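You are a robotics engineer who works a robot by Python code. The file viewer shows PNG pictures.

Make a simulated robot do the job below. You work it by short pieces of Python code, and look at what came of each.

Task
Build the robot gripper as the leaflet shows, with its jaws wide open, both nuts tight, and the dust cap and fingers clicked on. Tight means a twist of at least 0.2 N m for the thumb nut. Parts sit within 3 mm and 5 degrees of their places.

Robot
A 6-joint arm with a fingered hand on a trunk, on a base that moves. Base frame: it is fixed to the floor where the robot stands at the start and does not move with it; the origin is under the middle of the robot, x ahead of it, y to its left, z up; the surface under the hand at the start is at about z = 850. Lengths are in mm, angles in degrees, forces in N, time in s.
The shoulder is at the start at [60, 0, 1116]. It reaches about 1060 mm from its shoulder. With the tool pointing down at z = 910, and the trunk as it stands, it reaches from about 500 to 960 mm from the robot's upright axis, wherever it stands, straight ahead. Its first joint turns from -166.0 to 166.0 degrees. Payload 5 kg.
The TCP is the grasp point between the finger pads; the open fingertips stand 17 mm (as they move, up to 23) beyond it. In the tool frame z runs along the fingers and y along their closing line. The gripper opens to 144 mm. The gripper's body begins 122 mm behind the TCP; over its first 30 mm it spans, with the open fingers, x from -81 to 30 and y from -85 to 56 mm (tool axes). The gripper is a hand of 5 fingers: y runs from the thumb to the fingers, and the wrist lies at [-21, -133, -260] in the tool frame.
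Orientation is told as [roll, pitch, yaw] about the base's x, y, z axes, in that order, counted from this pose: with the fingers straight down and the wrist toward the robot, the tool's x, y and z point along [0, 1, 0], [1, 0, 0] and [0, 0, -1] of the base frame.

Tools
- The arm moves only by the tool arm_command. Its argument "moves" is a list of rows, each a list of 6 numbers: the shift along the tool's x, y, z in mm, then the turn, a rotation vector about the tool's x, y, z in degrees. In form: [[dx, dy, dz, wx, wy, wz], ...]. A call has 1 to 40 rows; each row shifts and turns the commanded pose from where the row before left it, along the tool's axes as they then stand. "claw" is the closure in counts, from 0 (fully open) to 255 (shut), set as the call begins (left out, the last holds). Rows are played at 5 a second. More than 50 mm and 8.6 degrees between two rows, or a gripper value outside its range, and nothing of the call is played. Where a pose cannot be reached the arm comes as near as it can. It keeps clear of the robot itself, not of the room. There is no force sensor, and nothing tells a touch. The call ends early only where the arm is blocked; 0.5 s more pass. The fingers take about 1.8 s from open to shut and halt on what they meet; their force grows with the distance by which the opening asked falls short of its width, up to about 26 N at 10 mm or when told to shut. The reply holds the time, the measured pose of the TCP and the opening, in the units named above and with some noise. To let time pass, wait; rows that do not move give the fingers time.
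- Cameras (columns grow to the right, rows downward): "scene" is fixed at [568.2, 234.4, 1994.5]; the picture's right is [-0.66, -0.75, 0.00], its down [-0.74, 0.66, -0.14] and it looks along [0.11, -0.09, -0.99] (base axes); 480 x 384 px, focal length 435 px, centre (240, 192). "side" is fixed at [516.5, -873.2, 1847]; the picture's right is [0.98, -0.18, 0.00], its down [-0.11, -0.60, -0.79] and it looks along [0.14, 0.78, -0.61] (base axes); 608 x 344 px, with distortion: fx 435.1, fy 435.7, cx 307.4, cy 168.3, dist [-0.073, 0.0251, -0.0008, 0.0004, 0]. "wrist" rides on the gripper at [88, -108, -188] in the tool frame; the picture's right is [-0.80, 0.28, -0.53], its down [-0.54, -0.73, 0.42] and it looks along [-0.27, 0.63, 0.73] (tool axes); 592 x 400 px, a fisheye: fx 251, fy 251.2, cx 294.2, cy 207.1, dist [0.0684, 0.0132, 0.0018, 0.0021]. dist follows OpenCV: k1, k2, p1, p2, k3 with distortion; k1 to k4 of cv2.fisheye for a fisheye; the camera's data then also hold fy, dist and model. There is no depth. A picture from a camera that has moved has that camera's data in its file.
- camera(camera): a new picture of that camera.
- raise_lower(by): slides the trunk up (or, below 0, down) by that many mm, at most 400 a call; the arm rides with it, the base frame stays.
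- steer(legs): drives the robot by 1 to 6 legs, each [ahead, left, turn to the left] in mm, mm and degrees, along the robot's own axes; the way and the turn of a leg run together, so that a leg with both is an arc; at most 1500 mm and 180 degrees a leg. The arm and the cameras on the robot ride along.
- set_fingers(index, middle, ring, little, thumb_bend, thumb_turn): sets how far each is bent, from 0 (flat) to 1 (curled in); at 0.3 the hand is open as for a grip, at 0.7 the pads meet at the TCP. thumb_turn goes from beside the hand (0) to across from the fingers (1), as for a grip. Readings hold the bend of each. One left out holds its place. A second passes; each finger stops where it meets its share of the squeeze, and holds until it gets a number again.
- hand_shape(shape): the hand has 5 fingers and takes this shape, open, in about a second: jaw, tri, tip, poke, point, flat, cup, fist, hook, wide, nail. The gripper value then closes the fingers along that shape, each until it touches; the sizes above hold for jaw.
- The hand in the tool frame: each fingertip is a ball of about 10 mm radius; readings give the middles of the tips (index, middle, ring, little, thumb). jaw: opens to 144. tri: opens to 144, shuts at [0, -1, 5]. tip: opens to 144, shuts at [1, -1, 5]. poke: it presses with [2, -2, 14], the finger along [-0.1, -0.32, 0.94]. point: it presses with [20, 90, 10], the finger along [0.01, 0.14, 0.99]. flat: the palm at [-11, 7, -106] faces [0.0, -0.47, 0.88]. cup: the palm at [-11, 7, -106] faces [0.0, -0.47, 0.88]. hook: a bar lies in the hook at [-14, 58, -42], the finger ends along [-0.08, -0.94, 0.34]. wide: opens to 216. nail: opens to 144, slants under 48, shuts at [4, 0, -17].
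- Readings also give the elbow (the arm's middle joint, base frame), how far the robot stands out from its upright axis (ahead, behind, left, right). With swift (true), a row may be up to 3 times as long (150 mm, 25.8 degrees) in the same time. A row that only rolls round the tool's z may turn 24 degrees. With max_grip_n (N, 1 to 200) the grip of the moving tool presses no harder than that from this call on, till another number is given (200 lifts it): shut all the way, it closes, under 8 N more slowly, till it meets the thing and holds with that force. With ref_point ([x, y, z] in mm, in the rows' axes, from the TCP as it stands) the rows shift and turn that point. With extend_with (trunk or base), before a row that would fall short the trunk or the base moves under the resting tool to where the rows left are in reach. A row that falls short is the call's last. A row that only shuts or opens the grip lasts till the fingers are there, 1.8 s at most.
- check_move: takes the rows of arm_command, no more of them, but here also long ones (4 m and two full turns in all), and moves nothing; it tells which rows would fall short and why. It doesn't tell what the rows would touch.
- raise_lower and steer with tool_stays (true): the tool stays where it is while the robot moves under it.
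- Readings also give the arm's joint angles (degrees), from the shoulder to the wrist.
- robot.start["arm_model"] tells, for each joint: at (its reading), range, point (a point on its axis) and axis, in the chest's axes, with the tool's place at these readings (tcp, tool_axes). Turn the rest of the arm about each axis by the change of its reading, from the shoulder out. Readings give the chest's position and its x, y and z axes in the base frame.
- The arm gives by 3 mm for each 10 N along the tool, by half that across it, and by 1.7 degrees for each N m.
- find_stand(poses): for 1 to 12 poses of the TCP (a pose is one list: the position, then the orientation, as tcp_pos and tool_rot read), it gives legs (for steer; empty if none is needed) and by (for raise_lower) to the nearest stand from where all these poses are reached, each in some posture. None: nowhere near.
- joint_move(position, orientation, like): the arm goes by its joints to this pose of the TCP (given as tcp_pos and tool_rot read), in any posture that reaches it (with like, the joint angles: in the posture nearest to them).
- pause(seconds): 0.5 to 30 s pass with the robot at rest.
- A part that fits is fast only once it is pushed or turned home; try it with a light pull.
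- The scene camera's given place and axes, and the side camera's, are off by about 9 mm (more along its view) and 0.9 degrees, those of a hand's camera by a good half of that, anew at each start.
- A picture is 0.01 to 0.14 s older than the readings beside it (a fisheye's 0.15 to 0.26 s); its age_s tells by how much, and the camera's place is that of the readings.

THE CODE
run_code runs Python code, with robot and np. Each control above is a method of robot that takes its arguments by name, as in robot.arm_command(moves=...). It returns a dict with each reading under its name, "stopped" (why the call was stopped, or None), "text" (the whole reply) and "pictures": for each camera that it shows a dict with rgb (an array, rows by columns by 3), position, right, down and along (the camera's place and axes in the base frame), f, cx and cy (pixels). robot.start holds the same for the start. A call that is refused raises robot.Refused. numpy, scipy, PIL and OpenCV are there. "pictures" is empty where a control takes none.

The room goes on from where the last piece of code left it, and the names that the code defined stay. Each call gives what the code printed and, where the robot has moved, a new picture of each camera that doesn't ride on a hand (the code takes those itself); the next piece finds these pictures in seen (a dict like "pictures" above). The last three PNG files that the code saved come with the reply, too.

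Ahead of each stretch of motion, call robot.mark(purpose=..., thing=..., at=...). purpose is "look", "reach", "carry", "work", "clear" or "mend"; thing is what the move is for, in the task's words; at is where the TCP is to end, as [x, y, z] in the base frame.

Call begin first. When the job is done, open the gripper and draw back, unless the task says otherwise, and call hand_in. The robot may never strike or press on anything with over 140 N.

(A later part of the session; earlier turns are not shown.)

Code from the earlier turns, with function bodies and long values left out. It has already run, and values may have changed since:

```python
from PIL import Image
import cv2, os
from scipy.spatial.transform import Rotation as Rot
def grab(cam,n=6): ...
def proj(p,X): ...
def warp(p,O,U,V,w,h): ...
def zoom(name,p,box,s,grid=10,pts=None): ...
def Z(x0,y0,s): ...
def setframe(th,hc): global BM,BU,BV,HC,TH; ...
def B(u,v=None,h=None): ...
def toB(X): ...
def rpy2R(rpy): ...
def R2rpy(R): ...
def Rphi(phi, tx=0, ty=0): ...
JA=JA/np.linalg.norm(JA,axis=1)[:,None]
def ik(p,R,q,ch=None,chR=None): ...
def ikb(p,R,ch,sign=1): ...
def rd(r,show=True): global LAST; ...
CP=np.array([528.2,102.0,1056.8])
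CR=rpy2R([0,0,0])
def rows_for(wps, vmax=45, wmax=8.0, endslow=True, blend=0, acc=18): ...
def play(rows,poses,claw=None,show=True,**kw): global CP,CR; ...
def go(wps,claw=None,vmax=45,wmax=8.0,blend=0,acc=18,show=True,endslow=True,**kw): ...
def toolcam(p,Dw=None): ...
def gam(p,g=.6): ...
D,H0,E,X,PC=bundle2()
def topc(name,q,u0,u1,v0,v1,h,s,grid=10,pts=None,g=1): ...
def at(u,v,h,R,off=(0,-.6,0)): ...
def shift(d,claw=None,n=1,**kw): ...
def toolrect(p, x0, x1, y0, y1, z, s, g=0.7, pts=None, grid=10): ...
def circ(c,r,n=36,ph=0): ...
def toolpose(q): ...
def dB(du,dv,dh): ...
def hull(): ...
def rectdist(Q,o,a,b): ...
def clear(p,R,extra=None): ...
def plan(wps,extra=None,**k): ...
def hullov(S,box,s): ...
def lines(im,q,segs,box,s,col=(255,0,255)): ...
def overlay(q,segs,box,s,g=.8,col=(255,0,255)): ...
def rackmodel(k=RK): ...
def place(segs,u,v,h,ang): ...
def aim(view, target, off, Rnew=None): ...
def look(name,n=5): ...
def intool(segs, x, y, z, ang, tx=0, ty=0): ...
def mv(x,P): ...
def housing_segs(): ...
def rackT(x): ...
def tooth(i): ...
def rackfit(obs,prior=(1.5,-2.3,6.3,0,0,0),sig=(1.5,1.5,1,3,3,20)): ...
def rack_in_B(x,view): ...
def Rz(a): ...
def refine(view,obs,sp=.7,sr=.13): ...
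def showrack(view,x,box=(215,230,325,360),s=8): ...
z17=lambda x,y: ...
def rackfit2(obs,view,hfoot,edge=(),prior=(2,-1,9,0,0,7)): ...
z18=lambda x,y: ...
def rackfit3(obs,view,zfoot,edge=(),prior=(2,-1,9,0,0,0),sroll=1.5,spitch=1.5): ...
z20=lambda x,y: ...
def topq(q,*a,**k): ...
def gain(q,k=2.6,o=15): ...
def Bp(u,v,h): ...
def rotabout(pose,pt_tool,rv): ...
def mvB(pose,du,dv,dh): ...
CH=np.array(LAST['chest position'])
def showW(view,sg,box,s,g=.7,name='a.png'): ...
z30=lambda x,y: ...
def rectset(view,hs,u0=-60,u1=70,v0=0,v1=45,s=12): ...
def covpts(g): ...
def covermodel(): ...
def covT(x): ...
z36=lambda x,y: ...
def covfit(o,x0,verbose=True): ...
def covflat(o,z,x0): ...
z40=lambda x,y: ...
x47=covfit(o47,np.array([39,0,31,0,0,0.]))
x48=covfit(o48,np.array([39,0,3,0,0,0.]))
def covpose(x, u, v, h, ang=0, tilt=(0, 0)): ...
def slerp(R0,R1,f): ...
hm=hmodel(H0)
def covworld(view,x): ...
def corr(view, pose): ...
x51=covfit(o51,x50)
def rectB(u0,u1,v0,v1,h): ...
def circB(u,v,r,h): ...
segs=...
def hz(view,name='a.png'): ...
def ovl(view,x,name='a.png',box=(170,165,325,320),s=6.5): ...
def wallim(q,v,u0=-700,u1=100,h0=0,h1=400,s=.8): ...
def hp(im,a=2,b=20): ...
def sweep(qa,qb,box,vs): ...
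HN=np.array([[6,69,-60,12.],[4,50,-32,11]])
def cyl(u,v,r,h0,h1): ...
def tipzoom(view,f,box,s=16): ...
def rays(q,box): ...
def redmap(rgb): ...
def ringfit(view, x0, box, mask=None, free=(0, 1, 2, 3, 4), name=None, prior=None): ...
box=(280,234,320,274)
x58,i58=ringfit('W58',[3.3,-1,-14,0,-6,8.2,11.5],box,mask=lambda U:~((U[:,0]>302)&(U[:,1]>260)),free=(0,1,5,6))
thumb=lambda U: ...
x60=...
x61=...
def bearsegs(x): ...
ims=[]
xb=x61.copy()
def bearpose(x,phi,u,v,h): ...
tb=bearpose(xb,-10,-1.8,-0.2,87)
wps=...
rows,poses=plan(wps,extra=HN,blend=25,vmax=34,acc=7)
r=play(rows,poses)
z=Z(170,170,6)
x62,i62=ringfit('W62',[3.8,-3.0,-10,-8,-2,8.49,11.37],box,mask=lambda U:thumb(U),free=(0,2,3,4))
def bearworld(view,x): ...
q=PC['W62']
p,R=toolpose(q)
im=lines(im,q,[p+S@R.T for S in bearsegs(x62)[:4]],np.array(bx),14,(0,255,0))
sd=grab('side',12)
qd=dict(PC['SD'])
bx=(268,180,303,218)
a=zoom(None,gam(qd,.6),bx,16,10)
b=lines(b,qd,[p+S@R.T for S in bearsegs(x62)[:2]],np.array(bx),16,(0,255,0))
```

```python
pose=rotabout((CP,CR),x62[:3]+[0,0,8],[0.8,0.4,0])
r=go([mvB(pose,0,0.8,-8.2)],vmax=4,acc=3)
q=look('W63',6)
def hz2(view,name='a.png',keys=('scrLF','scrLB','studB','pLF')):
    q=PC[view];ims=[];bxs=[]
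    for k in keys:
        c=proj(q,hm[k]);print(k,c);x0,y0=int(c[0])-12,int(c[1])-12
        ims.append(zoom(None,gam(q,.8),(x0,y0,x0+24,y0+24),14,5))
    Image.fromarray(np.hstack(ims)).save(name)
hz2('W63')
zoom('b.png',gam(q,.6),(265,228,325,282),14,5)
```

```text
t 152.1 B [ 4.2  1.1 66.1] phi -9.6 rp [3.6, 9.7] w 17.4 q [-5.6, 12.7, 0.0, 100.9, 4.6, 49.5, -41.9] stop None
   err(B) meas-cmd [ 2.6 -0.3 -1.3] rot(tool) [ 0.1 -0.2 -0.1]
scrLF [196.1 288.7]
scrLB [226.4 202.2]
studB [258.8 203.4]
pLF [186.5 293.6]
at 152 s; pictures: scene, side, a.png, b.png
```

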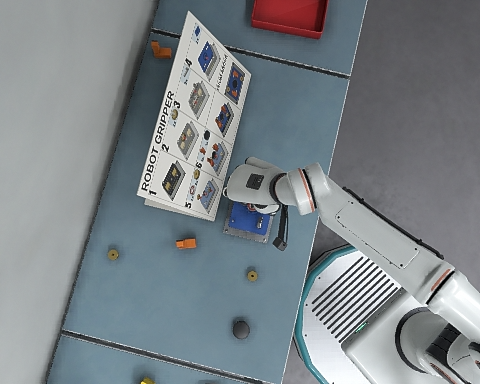

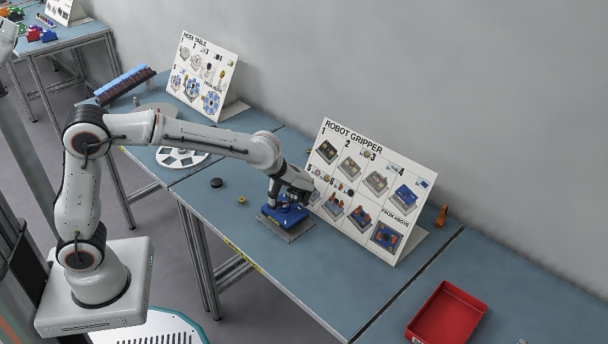

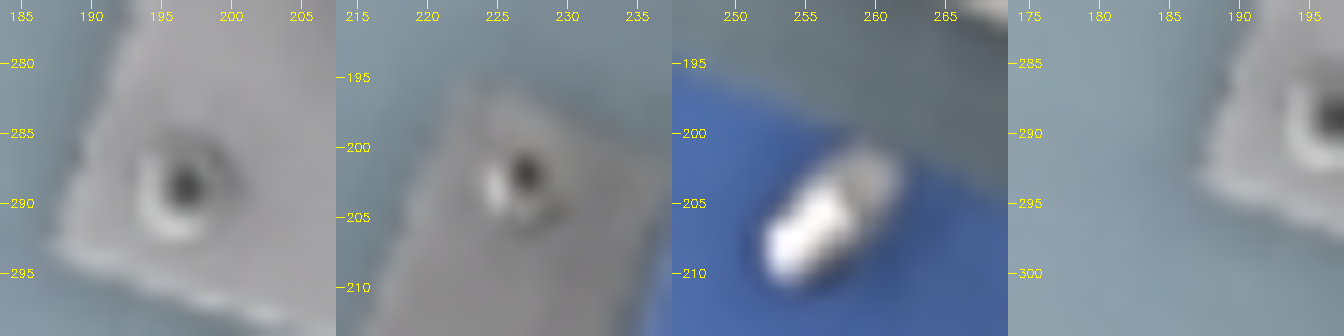

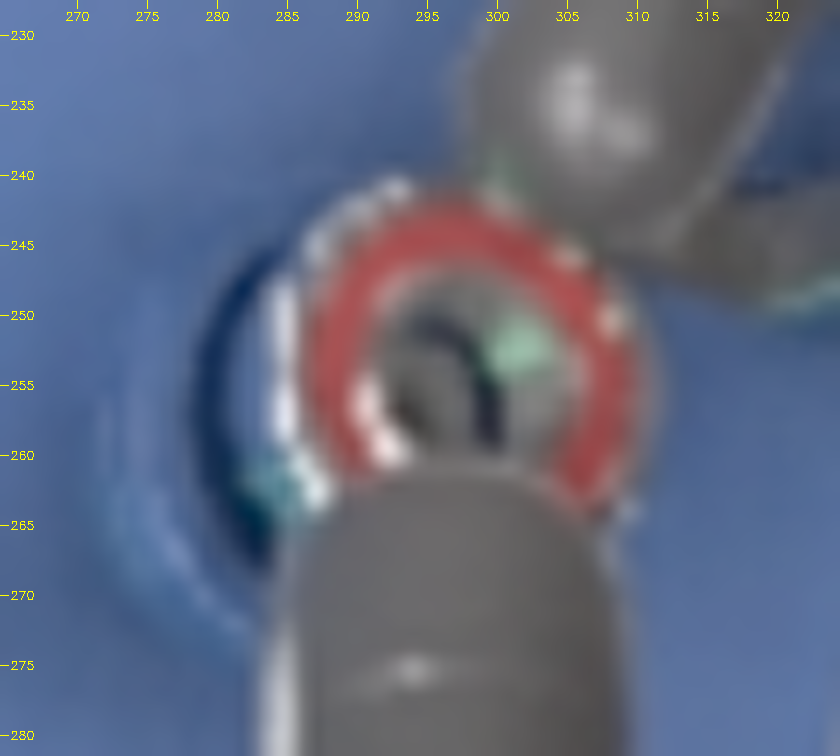

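```python
refine('W63',{'scrLF':(196.7,288.8),'scrLB':(227.1,202.0),'pLF':(186.9,293.8),'studB':(259.5,203.2)})
x63,i63=ringfit('W63',[3.8,-3.0,-10,-8,-2,8.49,11.37],box,mask=lambda U:thumb(U),free=(0,2,3,4))
c,n=bearworld('W63',x63)
q=PC['W63'];p,R=toolpose(q);bx=(272,236,316,276)
im=overlay(q,segs[:3]+[circB(0,0,14.4,61.3),circB(0,0,18.4,61.3)],bx,22,.6)
im=lines(im,q,[p+S@R.T for S in bearsegs(x63)[:4]],np.array(bx),22,(0,255,0));Image.fromarray(im).save('a.png')
```

```text
W63 corr [-0.5  0.1  0.3 -0.  -0.   0. ] res 0.15819422320583953 tool [ 4.4  1.  65.9] cmd [ 1.6  1.5 67.4]
W63 [4.46, -3.0, -10.6, -7.97, -4.67, 8.49, 11.37] sd [0.04, 0.07, 0.64, 0.4, 0.01, 0.02] cost 221
top [ 0.5  0.5 77.1] bottom [ 0.6  0.2 69.1] axis [0.013, -0.034, -0.999]
at 152 s; pictures: a.png
```

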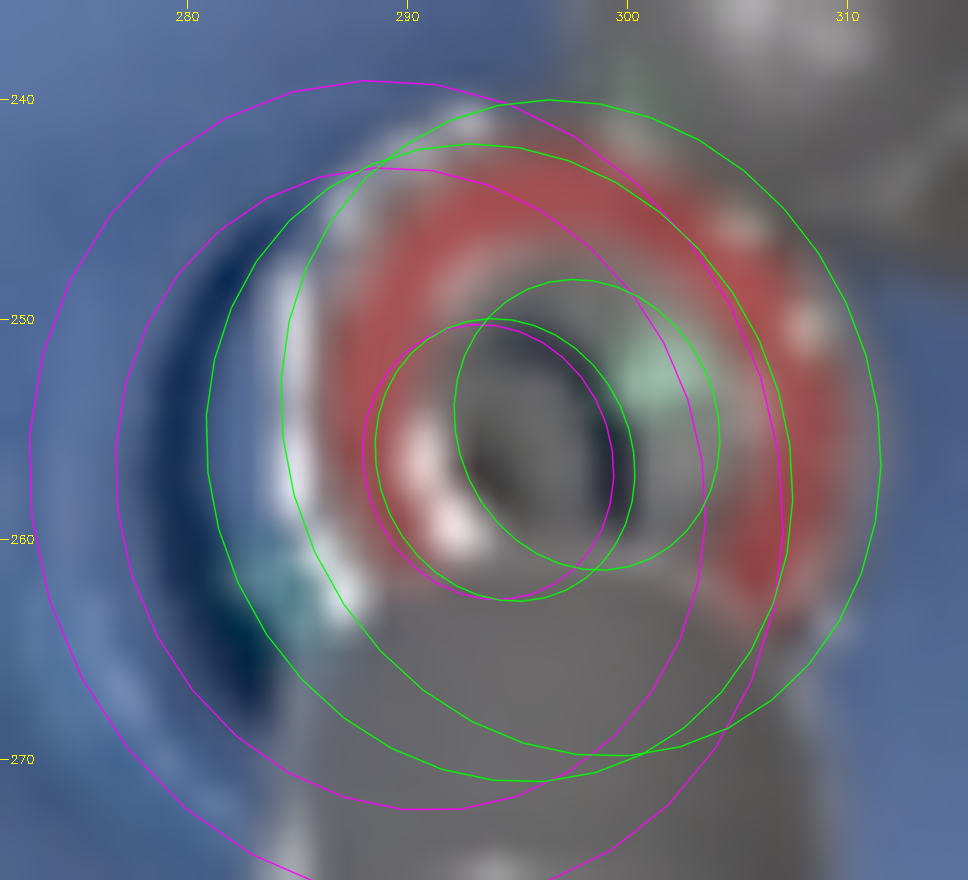

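```python
r=go([(dB(-0.5,-0.2,-1),CR),(dB(-0.5,-0.2,-7.5),CR)],vmax=2,acc=1.5)
print(r['fingertips'])
q=look('W64',6)
hz2('W64')
zoom('b.png',gam(q,.6),(265,228,325,282),14,5)
```

```text
t 153.6 B [ 4.4  2.2 60.7] phi -9.5 rp [3.6, 9.3] w 17.4 q [-5.6, 13.1, 0.0, 101.4, 5.3, 48.4, -42.1] stop None
   err(B) meas-cmd [3.2 1.  0.8] rot(tool) [-0.3 -0.2 -0.3]
[[4.4, 18.7, -15.2], [-11.6, -4.6, -76.1], [-35.1, -7.9, -86.4], [-51.9, -10.2, -95.0], [3.7, -24.0, -16.7]]
scrLF [196.2 289.9]
scrLB [227.  201.6]
studB [260.3 202.4]
pLF [186.3 294.9]
at 154 s; pictures: scene, side, a.png, b.png
```

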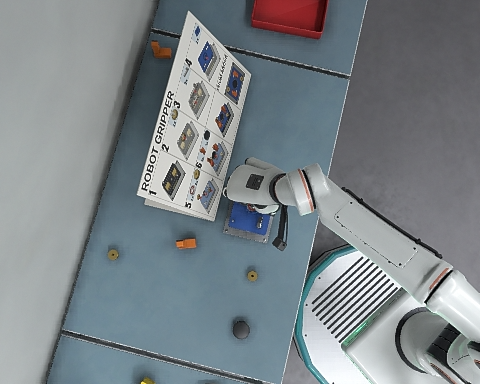

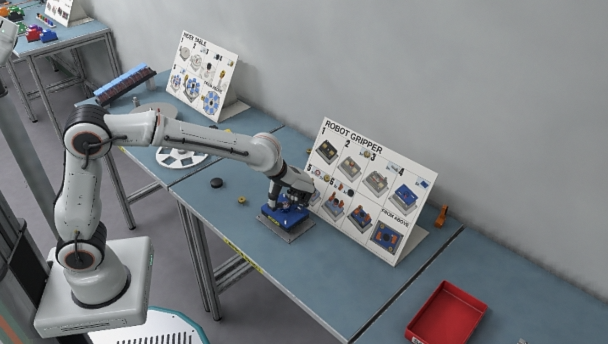

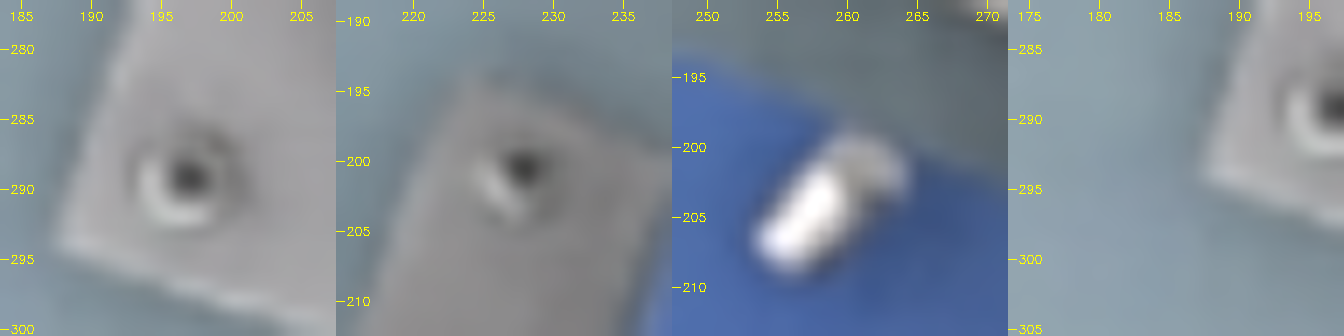

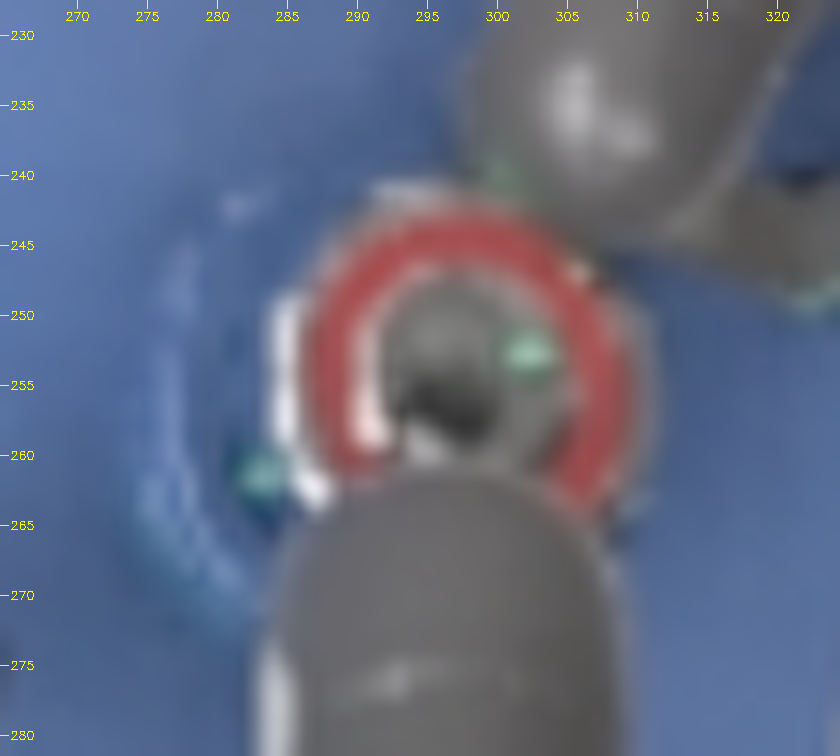

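```python
Rl=Rphi(-10)
tp=at(-2.8,-0.3,92,Rl,np.array([3.6,-1.5,-16.5]))
rows,poses=rows_for([(dB(0,0,3),CR),tp],vmax=6,acc=3,wmax=4)
rows=[[0]*6]+rows;poses=[(CP,CR)]+poses
r=play(rows,poses,claw=196,max_grip_n=26)
print(r['fingertips'])
q=look('W65',6)
hz2('W65')
zoom('b.png',gam(q,.6),(260,228,325,290),14,5)
sd=grab('side',12);qd=dict(PC['SD']);qd['rgb']=sd['rgb'];zoom('c.png',gam(qd,.6),(268,185,303,218),20,10)
```

```text
t 156.1 B [ 3.2  1.1 75. ] phi -9.9 rp [-0.1, 0.0] w 33.3 q [-5.8, 5.8, 0.0, 110.9, 14.6, 34.8, -45.2] stop None
   err(B) meas-cmd [ 2.2  0.5 -0.5] rot(tool) [-0.  -0.1 -0.1]
[[2.0, 27.6, -15.9], [-12.3, -5.8, -67.0], [-34.9, -10.1, -79.1], [-51.5, -12.1, -86.9], [3.2, -28.8, -17.7]]
scrLF [189.7 295.9]
scrLB [218.1 210.6]
studB [255. 208.]
pLF [179.5 301.2]
at 156 s; pictures: scene, side, a.png, b.png, c.png
```

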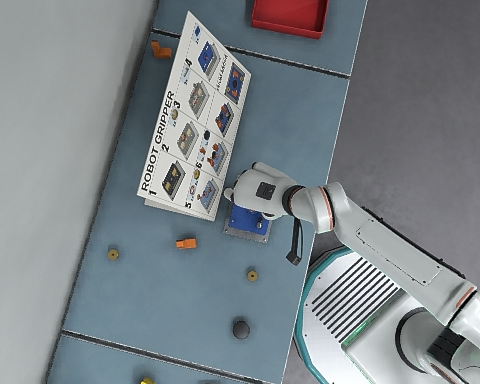

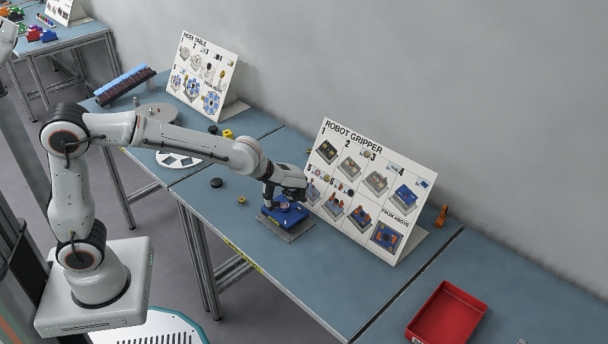

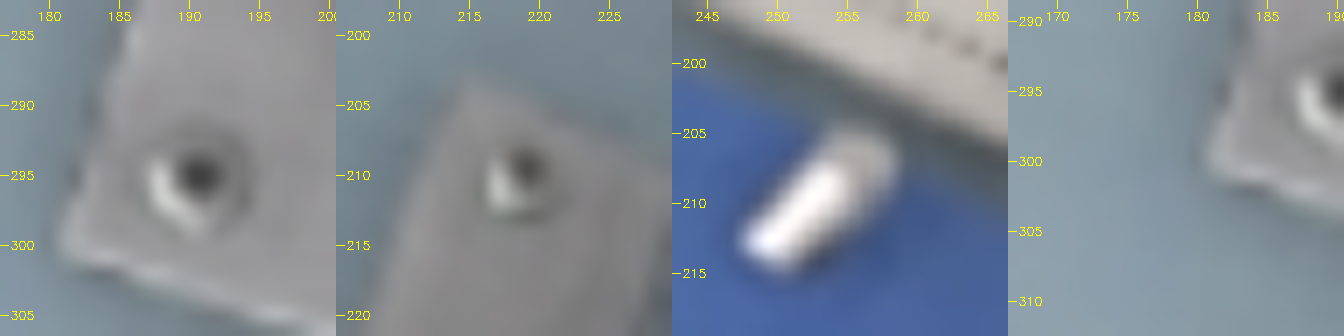

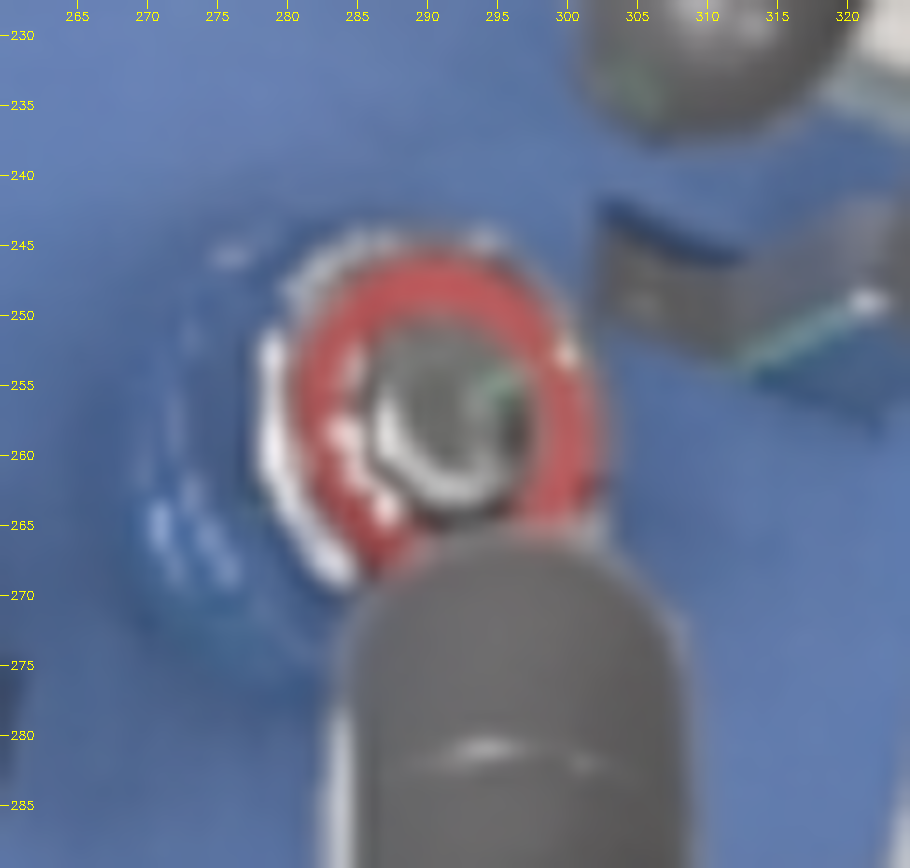

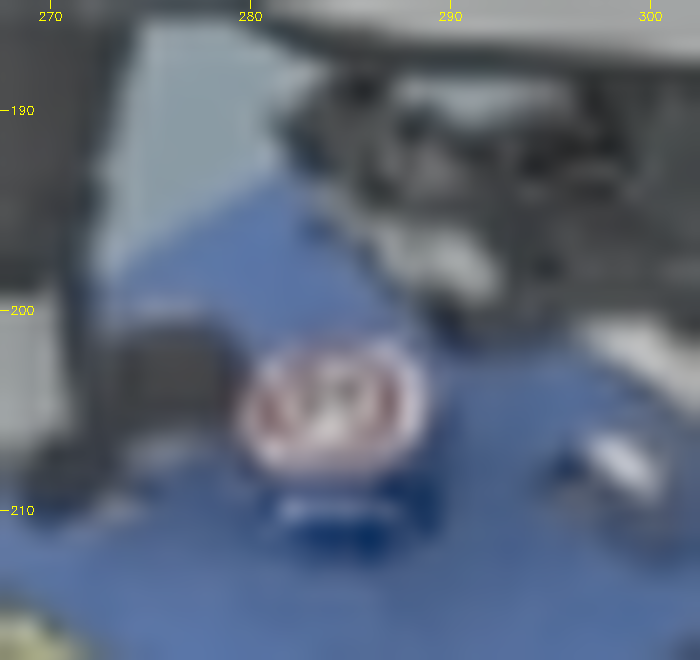

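```python
refine('W65',{'scrLF':(190.6,295.1),'scrLB':(219.0,209.5),'pLF':(180.2,300.7),'studB':(255.9,207.4)})
def ringworld(view,mask=None,h0=68,free=(0,2,3,4)):
    p,R=toolpose(PC[view]);c=R.T@(B(0,0,h0)-p);uv=proj(PC[view],B(0,0,h0))
    bx=(int(uv[0])-18,int(uv[1])-18,int(uv[0])+18,int(uv[1])+18)
    x,im=ringfit(view,[c[0],c[1],c[2],0,0,8.49,11.37],bx,mask=mask,free=free);bearworld(view,x);return x
x65=ringworld('W65',mask=lambda U:(np.hypot(U[:,0]-296,U[:,1]-278)>14))
q=PC['W65'];p,R=toolpose(q);bx=(266,236,310,282)
im=overlay(q,segs[:3]+[circB(0,0,14.4,61.3),circB(0,0,18.4,61.3),circB(0,0,18.4,52.3)],bx,20,.6)
im=lines(im,q,[p+S@R.T for S in bearsegs(x65)[:3]],np.array(bx),20,(0,255,0));Image.fromarray(im).save('a.png')
```

```text
W65 corr [-0.5  0.4 -0.  -0.1 -0.1 -0. ] res 0.4221713787366639 tool [ 3.5  0.2 74.3] cmd [ 1.   0.6 75.5]
W65 [2.98, -0.78, 4.76, -6.3, 0.0, 8.49, 11.37] sd [0.04, 0.07, 0.52, 0.46, 0.02, 0.02] cost 279
top [ 0.5 -0.1 69.5] bottom [ 0.6  0.8 61.6] axis [0.018, 0.105, -0.994]
at 156 s; pictures: a.png
```

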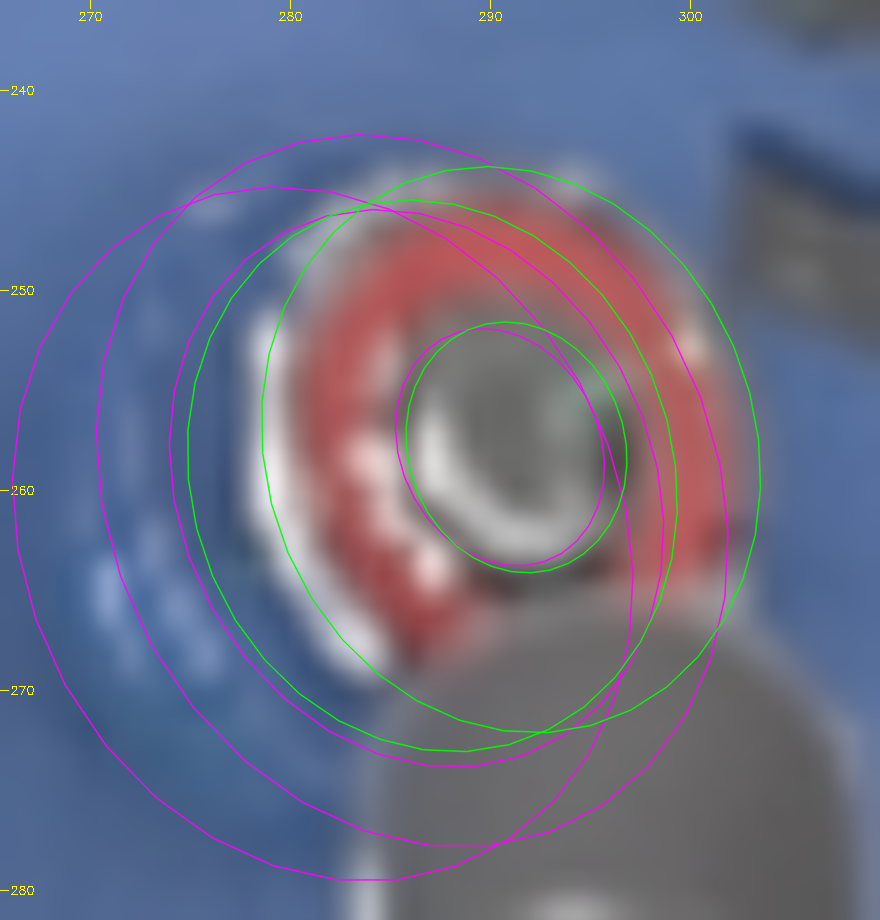

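```python
robot.mark(purpose='work',thing='bearing',at=B(3,1,58).tolist())
t=corr('W65',at(0.3,0.2,76,Rl,np.array([3.6,-1.3,-16.5])))
print(toB(t[0]),toB(CP))
rows,poses=rows_for([mvB(t,0,0,9),t],vmax=3.5,acc=2)
r=play(rows,poses,claw=231,max_grip_n=26)
print(r['fingertips'])
q=look('W66',5)
hz2('W66')
zoom('b.png',gam(q,.6),(265,222,330,290),14,5)
```

```text
[ 1.5  1.2 60.7] [ 1.   0.6 75.5]
t 157.8 B [ 2.4  0.2 60.3] phi -9.9 rp [0.0, 0.0] w 13.1 q [-5.7, 6.7, 0.0, 111.8, 16.7, 32.8, -46.5] stop None
   err(B) meas-cmd [ 0.8 -1.  -0.4] rot(tool) [ 0.2 -0.  -0.3]
[[4.1, 16.2, -17.4], [-11.9, -5.9, -69.1], [-34.5, -10.0, -80.1], [-51.3, -10.8, -88.5], [3.2, -17.8, -18.1]]
scrLF [192.5 293.7]
scrLB [221.8 205.3]
studB [261.2 201.7]
pLF [181.8 299.4]
at 158 s; pictures: scene, side, a.png, b.png
```

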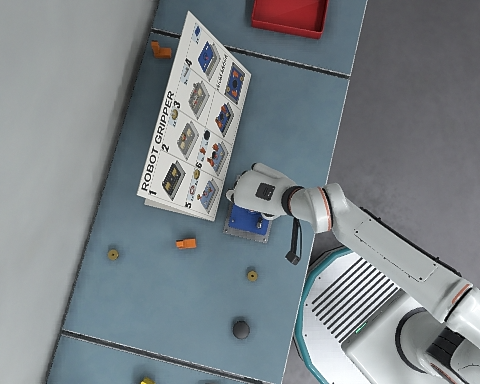

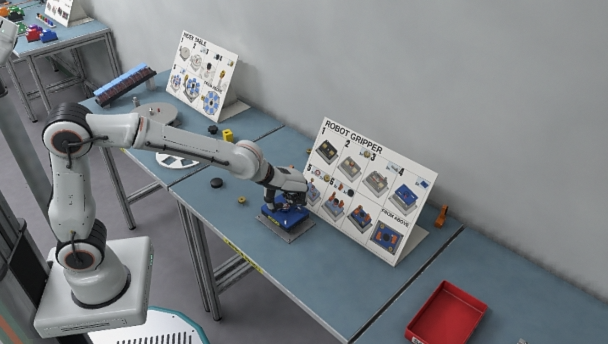

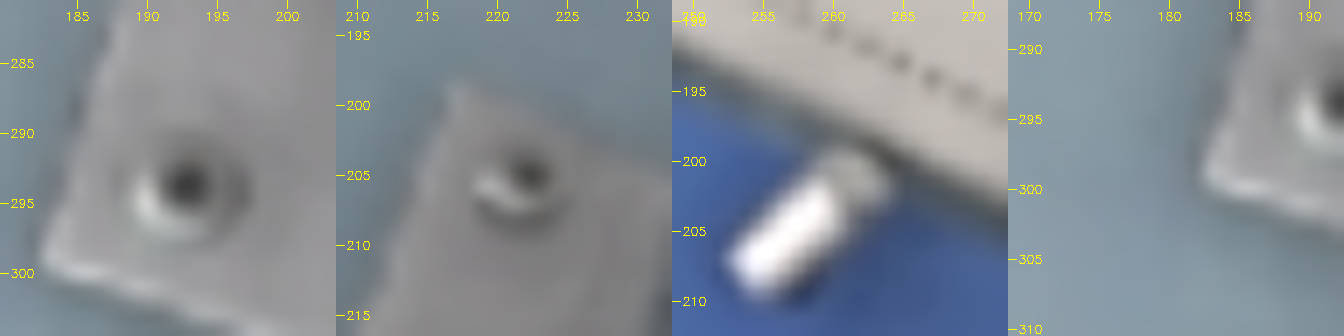

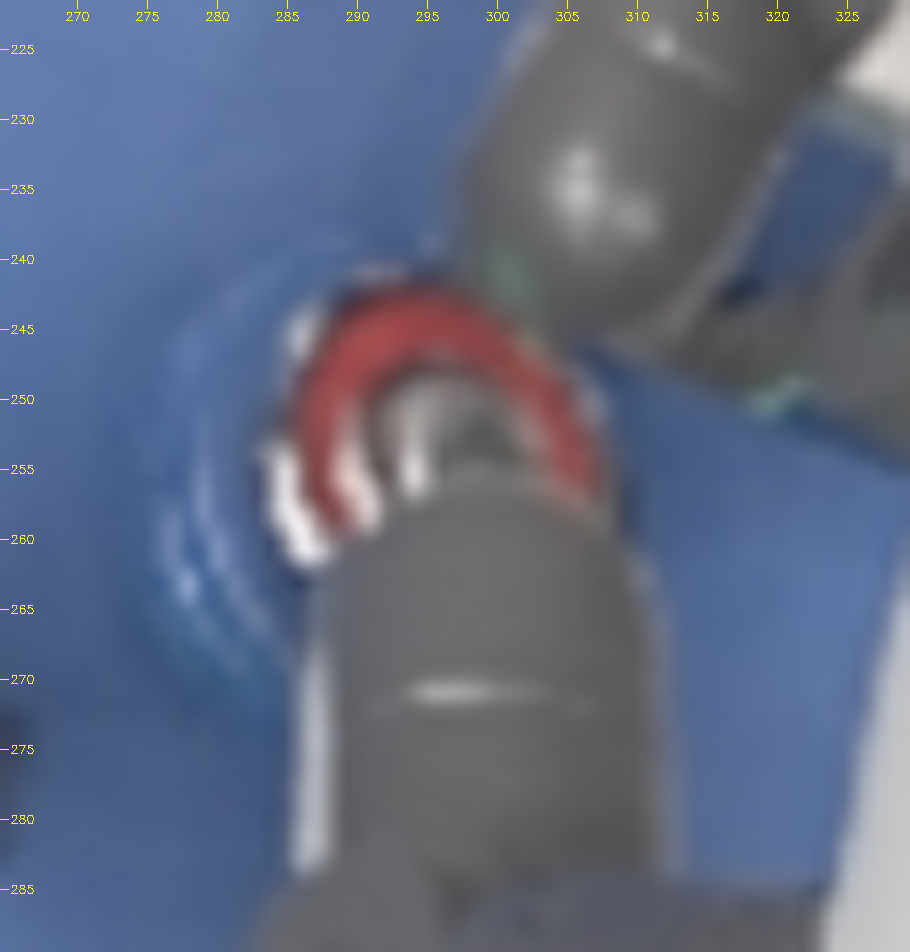

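```python
refine('W66',{'scrLF':(192.8,293.7),'scrLB':(222.3,205.0),'pLF':(182.1,299.7),'studB':(261.5,201.3)})
th2=lambda U:(np.hypot(U[:,0]-299,U[:,1]-267.5)>14)&(np.hypot(U[:,0]-307.5,U[:,1]-236)>11)&(U[:,1]<267)
x66=ringworld('W66',mask=th2,h0=65)
r=go([(dB(0,0,-6),CR)],vmax=2,acc=2)
print(r['fingertips'])
q=look('W67',5)
hz2('W67')
zoom('b.png',gam(q,.6),(265,222,330,290),14,5)
```

```text
W66 corr [-0.3  0.1  0.3 -0.  -0.   0. ] res 0.32512125133263226 tool [ 3.8  0.3 60.5] cmd [ 1.5  1.2 60.7]
W66 [3.76, -0.96, -6.12, 3.33, 1.0, 8.49, 11.37] sd [0.07, 0.11, 0.71, 0.57, 0.02, 0.03] cost 221
top [-0.   0.  66.7] bottom [-0.3 -0.4 58.7] axis [-0.028, -0.055, -0.998]
t 159.3 B [ 3.7  2.2 60.3] phi -10.0 rp [0.0, -0.3] w 14.3 q [-5.6, 6.9, 0.0, 111.9, 17.5, 32.3, -47.1] stop None
   err(B) meas-cmd [2.1 1.  5.6] rot(tool) [-0.1 -0.  -0.2]
[[4.2, 15.7, -17.4], [-11.4, -5.2, -66.7], [-34.5, -10.0, -77.8], [-50.2, -11.3, -88.5], [3.2, -17.8, -18.1]]
scrLF [191.4 295. ]
scrLB [220.8 206. ]
studB [260.4 202.2]
pLF [180.6 300.7]
at 159 s; pictures: scene, side, a.png, b.png
```

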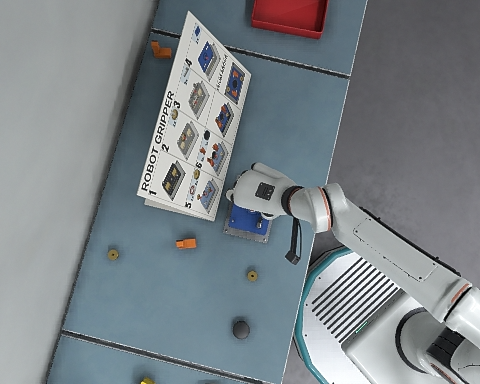

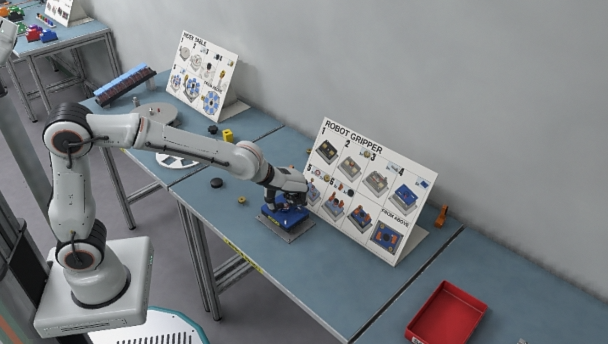

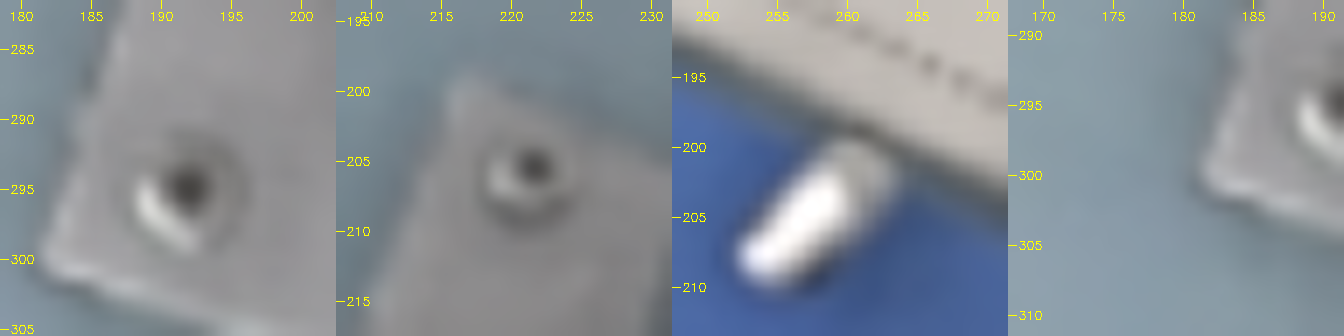

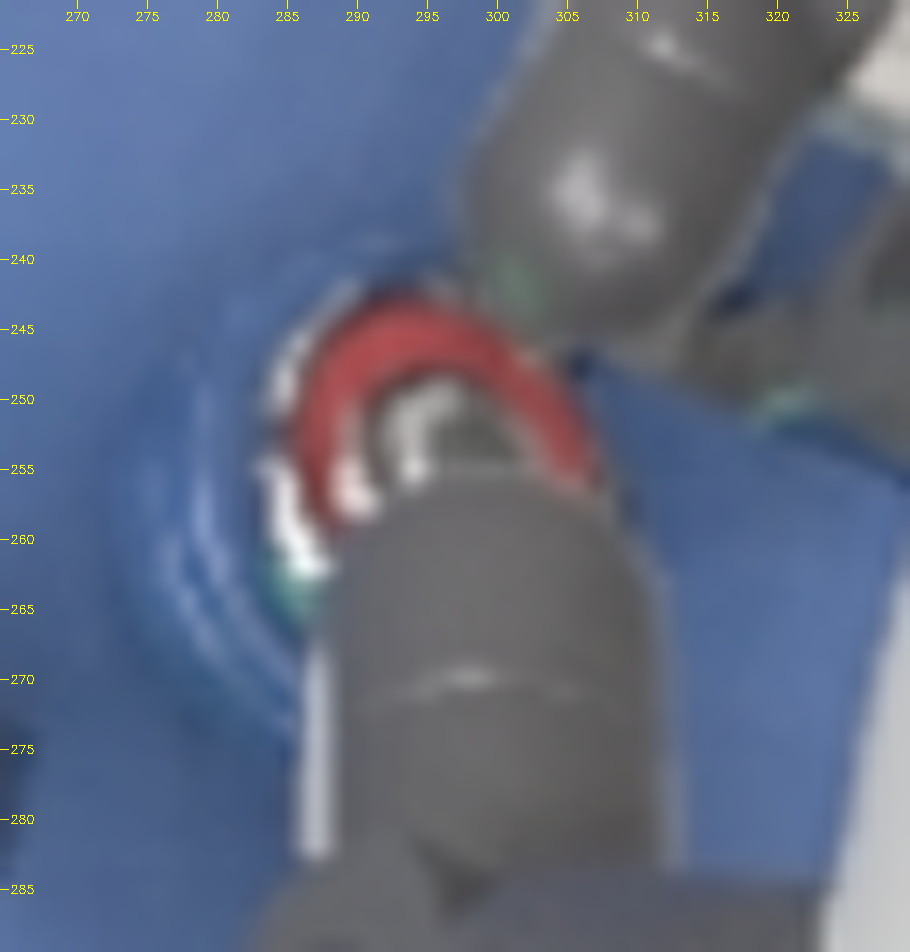

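```python
refine('W67',{'scrLF':(191.9,295.0),'scrLB':(221.7,205.5),'pLF':(181.2,301.0),'studB':(261.0,201.6)})
x67=ringworld('W67',mask=lambda U:(np.hypot(U[:,0]-299,U[:,1]-267)>14)&(np.hypot(U[:,0]-307.5,U[:,1]-236.5)>11)&(U[:,1]<267),h0=65)
def rectcov(view,x,h,s=12,w=22,g=.7,contrast=True):
    q=toolcam(globals()[view]);T=covT(x);o=T([-w,w,h]);ex=T([1,0,0])-T([0,0,0]);ey=T([0,1,0])-T([0,0,0])
    im=warp(q,o,ex/s,-ey/s,2*w*s,2*w*s).astype(float)
    im=np.clip((im-im.min())/(np.percentile(im,99.5)-im.min()),0,1)**g*255;im=im.astype(np.uint8).copy()
    for r_ in (6.5,14.2,18.2): cv2.circle(im,(w*s,w*s),int(r_*s),(255,255,0),1)
    cv2.putText(im,'%s h=%.1f'%(view,h),(5,15),0,.5,(255,255,0),1)
    return im
Image.fromarray(np.vstack([np.hstack([rectcov(v,x,h,s=8) for h in (3,5,7,9)]) for v,x in (('W47',x47),('W48',x48),('W51',x51))])).save('a.png')
```

```text
W67 corr [-0.5  0.2  0.5 -0.  -0.1  0. ] res 0.37636512741744355 tool [ 4.5  1.6 59.4] cmd [ 1.5  1.2 54.7]
W67 [4.12, -2.34, -7.19, 3.79, -0.11, 8.49, 11.37] sd [0.06, 0.13, 0.79, 0.58, 0.02, 0.03] cost 213
top [ 0.  -0.  66.6] bottom [-0.  -0.5 58.6] axis [-0.01, -0.061, -0.998]
at 159 s; pictures: a.png
```

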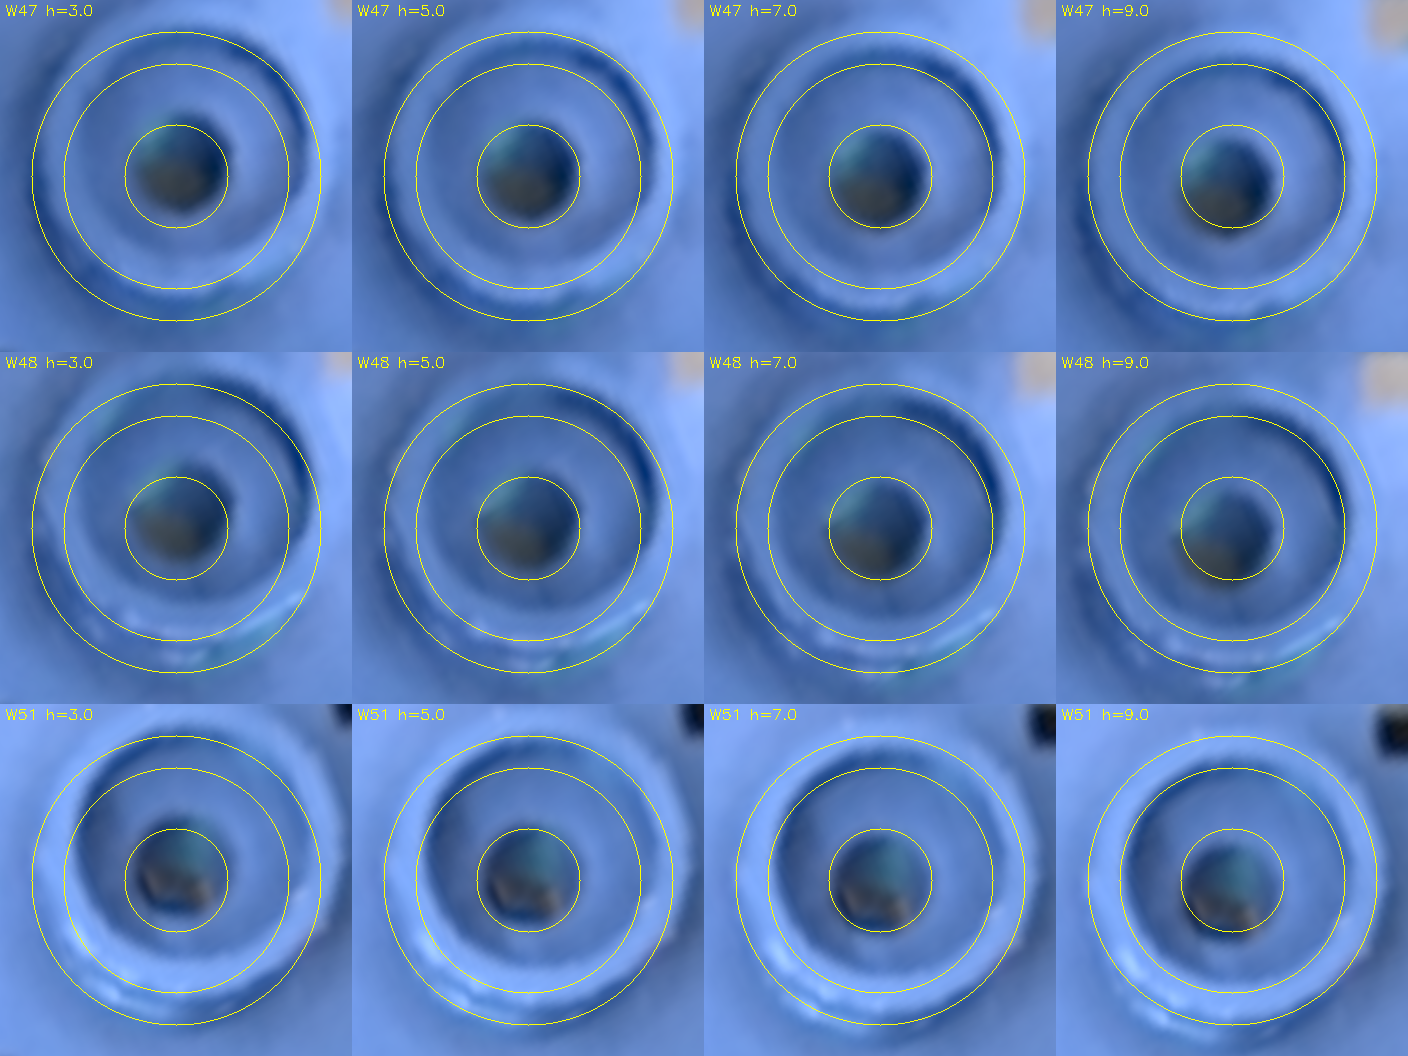

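```python
ims=[]
for v,(u,vv),w in (('W45',(-204,321.5),16),('W46',(-169.4,-42.2),16),('W57',(-204,321.5),22),('W47',(-169.4,-42.2),16)):
    q=PC[v];c=proj(q,B(u,vv,9));s=352/(2*w)
    bx=(int(c[0])-w,int(c[1])-w,int(c[0])+w,int(c[1])+w)
    a=zoom(None,gam(q,.7),bx,s,10);b=lines(a.copy(),q,cyl(u,vv,13.5,1,16.5)+[circB(u,vv,3,16.5)],np.array(bx),s)
    ims.append(np.vstack([a[:350,:350],b[:350,:350]]))
Image.fromarray(np.hstack(ims)).save('a.png')
zoom('b.png',gam(PC['W51'],.9),(270,120,365,205),10,10)
```

```text
at 159 s; pictures: a.png, b.png
```

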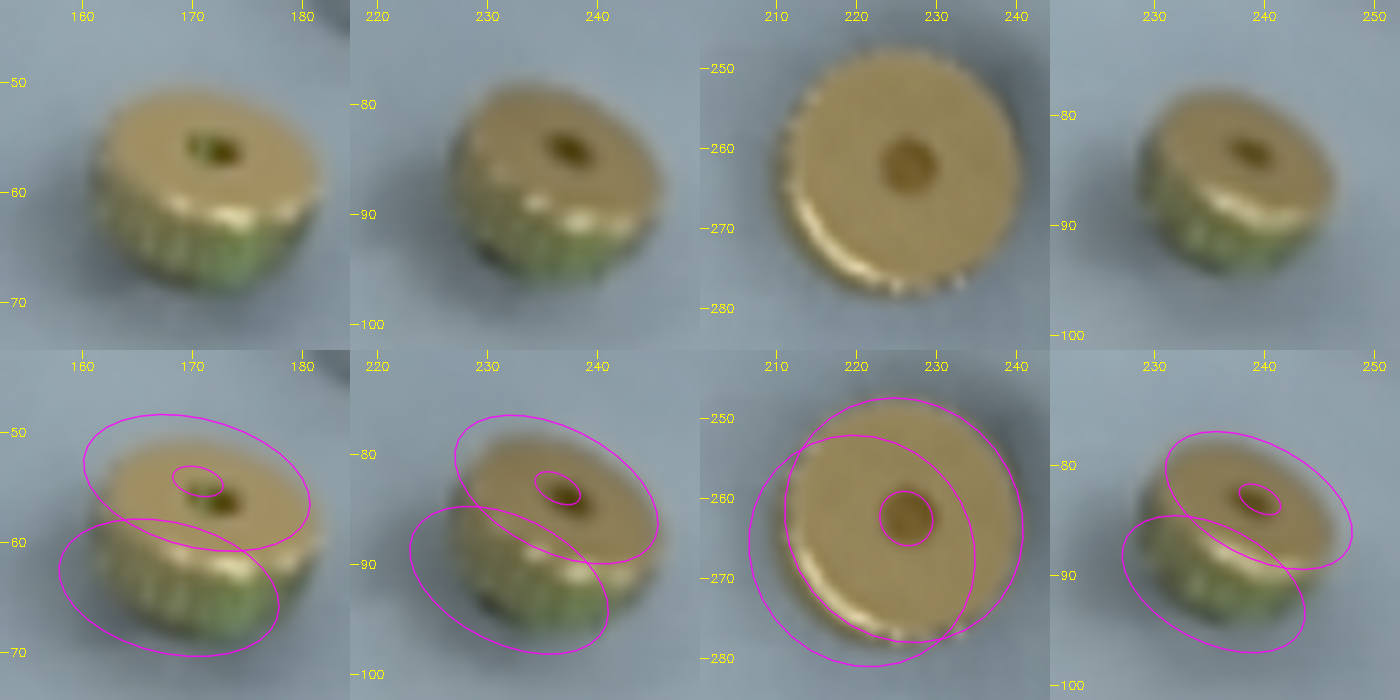

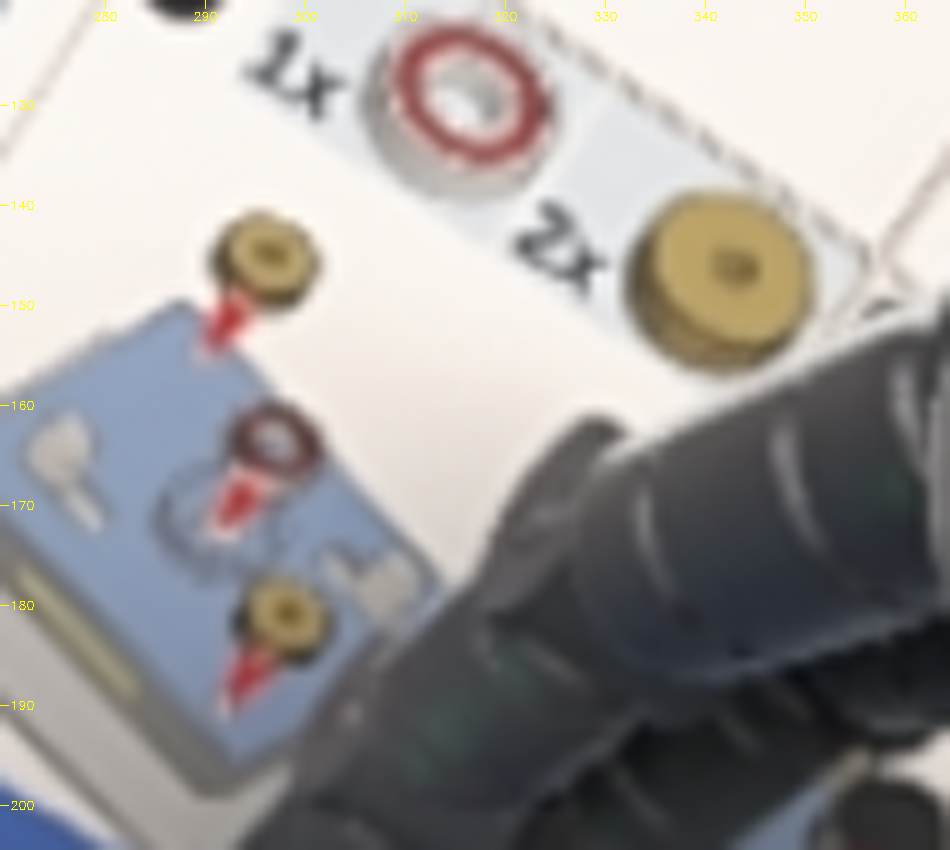

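```python
for nm,(u,v) in {'F':(45.8,-40),'B':(-45.8,40)}.items():
    q0=None
    for ph in (100,90,80,40,0,-40,-80,-120,-150,-180,-200):
        p,R=B(u,v,75),Rphi(ph)
        if q0 is None: qq,e=ikb(B(u,v,75),Rphi(60),CH);qq,e=ik(p,R,qq,CH,np.eye(3))
        else: qq,e=ik(p,R,q0,CH,np.eye(3))
        q0=qq;c=clear(p,R)
        print(nm,ph,qq,'e %.1f'%e,'leaf %.0f'%c[0],c[2])
for ph in (-10,20,40,60): print('nutA',ph,ikb(B(-169.4,-42.2,18),Rphi(ph),CH)[0],ikb(B(-169.4,-42.2,50),Rphi(ph),CH)[0])
```

```text
Traceback (most recent call last):
  File "code7", line 6, in ikb
    q,e=ik(p,R,np.array([a1,30,90,j5,sign*50,j7]),ch,np.eye(3))
        ~~^^^^^^^^^^^^^^^^^^^^^^^^^^^^^^^^^^^^^^^^^^^^^^^^^^^^^
  File "code6", line 26, in ik
    s=least_squares(f,np.clip(q,JR[:,0]+1e-3,JR[:,1]-1e-3),bounds=(JR[:,0],JR[:,1]))
  File "code6", line 25, in f
    a,b=fk(x);return np.r_[a-pl,Rot.from_matrix(Rl.T@b).as_rotvec()*300]
        ~~^^^
  File "code6", line 16, in fk
    Ri=Rot.from_rotvec(JA[i]*np.radians(q[i]-q0[i])).as_matrix()
                                             ~~^^^
TypeError: 'NoneType' object is not subscriptable
at 159 s; pictures: none, as the robot has not moved
```

```python
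am=robot.start['arm_model'];q0=np.array(am['at'])[[0,1,3,4,5,6]]
print(len(JA))
```

```text
6
at 159 s; pictures: none, as the robot has not moved
```

```python
print(ikb(np.array(LAST['tcp_pos']),rpy2R(LAST['tool_rot']),CH),LAST['joint angles'])
def turnrange():
  for nm,(u,v) in {'F':(45.8,-40),'B':(-45.8,40)}.items():
    qq,e=ikb(B(u,v,75),Rphi(60),CH)
    for ph in (100,90,80,40,0,-40,-80,-120,-150,-180,-200):
        p,R=B(u,v,75),Rphi(ph)
        qq,e=ik(p,R,qq,CH,np.eye(3));c=clear(p,R)
        print(nm,ph,qq,'e %.1f'%e,'leaf %.0f'%c[0],c[2])
turnrange()
for ph in (-10,20,40,60): print('nutA',ph,ikb(B(-169.4,-42.2,18),Rphi(ph),CH)[0],ikb(B(-169.4,-42.2,50),Rphi(ph),CH)[0])
```

```text
(array([ -5.8,   6.9, 112. ,  17.1,  32.1, -46.4]), np.float64(3.6463398303220653e-13)) [-5.6, 6.9, 0.0, 111.9, 17.5, 32.3, -47.1]
F 100 [  -0.5   35.9   68.4  -16.7  120.8 -172. ] e 37.9 leaf 103 [-60.   0. -35.]
F 90 [   2.9   37.5   66.2  -14.4  124.  -172. ] e 0.6 leaf 102 [-60.   0. -35.]
F 80 [   4.3   34.3   71.3   -6.5  115.2 -160.8] e 0.0 leaf 98 [-64.  38. -42.]
F 40 [   7.3   19.8   92.8   17.4   79.9 -121. ] e 0.0 leaf 97 [-64.  38. -42.]
F 0 [  3.7   6.6 110.1  25.   45.2 -74.5] e 0.0 leaf 117 [  8.  45. -40.]
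F -40 [ -7.3   1.2 116.3 -24.5  31.4  16.7] e 0.0 leaf 122 [  8.  45. -40.]
F -80 [-17.7   8.  108.4 -58.8  62.   68.9] e 0.0 leaf 134 [ 0. 18.  5.]
F -120 [-20.3  21.6  90.3 -65.8  97.7  85.4] e 0.0 leaf 99 [ 100. -135. -215.]
F -150 [-18.   32.6  74.  -69.6 123.7  91.6] e 0.0 leaf 88 [ 100. -135. -215.]
F -180 [-13.5  41.9  59.  -75.7 149.9  95.2] e 0.0 leaf 109 [  0. -45. -45.]
F -200 [ -9.9  45.6  53.  -77.8 164.  100. ] e 1.7 leaf 112 [  0. -45. -45.]
B 100 [  -8.8   45.3   53.4  -17.   129.9 -171.8] e 0.0 leaf 34 [-60.   0. -35.]
B 90 [  -7.5   41.3   60.1   -7.9  119.1 -159.3] e 0.0 leaf 33 [-60.   0. -35.]
B 80 [  -6.4   37.2   66.7   -0.3  109.  -148. ] e 0.0 leaf 30 [-62.7  25.3 -39.7]
B 40 [  -5.2   21.5   90.4   20.7   71.2 -107.7] e 0.0 leaf 28 [-64.  38. -42.]
B 0 [-10.8   9.8 106.2  17.5  37.7 -52.8] e 0.0 leaf 47 [  8.  45. -40.]
B -40 [-21.8   7.9 108.6 -39.7  38.6  37.6] e 0.0 leaf 52 [  8.  45. -40.]
B -80 [-29.7  17.2  96.4 -61.4  73.3  72.7] e 0.0 leaf 64 [ 0. 18.  5.]
B -120 [-30.3  32.2  74.6 -68.9 110.9  84.1] e 0.0 leaf 48 [  88. -108. -188.]
B -150 [-27.3  44.4  55.  -78.5 142.   84.6] e 0.0 leaf 19 [ 100. -135. -215.]
B -180 [-22.7  49.7  46.  -83.  164.   91.4] e 15.3 leaf 40 [  0. -45. -45.]
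B -200 [-19.1  50.1  45.3 -71.6 164.  110.3] e 23.1 leaf 42 [  0. -45. -45.]
nutA -10 [-26.9  -4.7 131.6  -8.9  18.7   0.8] [-26.9  -7.5 129.3  -9.4  24.6  -1.7]
nutA 20 [-17.4   0.3 126.3  36.5  35.7 -82.1] [-17.4  -2.4 124.2  30.2  39.9 -77. ]
nutA 40 [ -14.     6.2  119.4   33.6   52.9 -106.7] [ -14.     3.7  117.3   29.4   56.7 -103.4]
nutA 60 [ -13.    12.9  110.9   24.8   69.4 -125.4] [ -13.    10.6  108.9   21.9   73.2 -123.3]
at 159 s; pictures: none, as the robot has not moved
```

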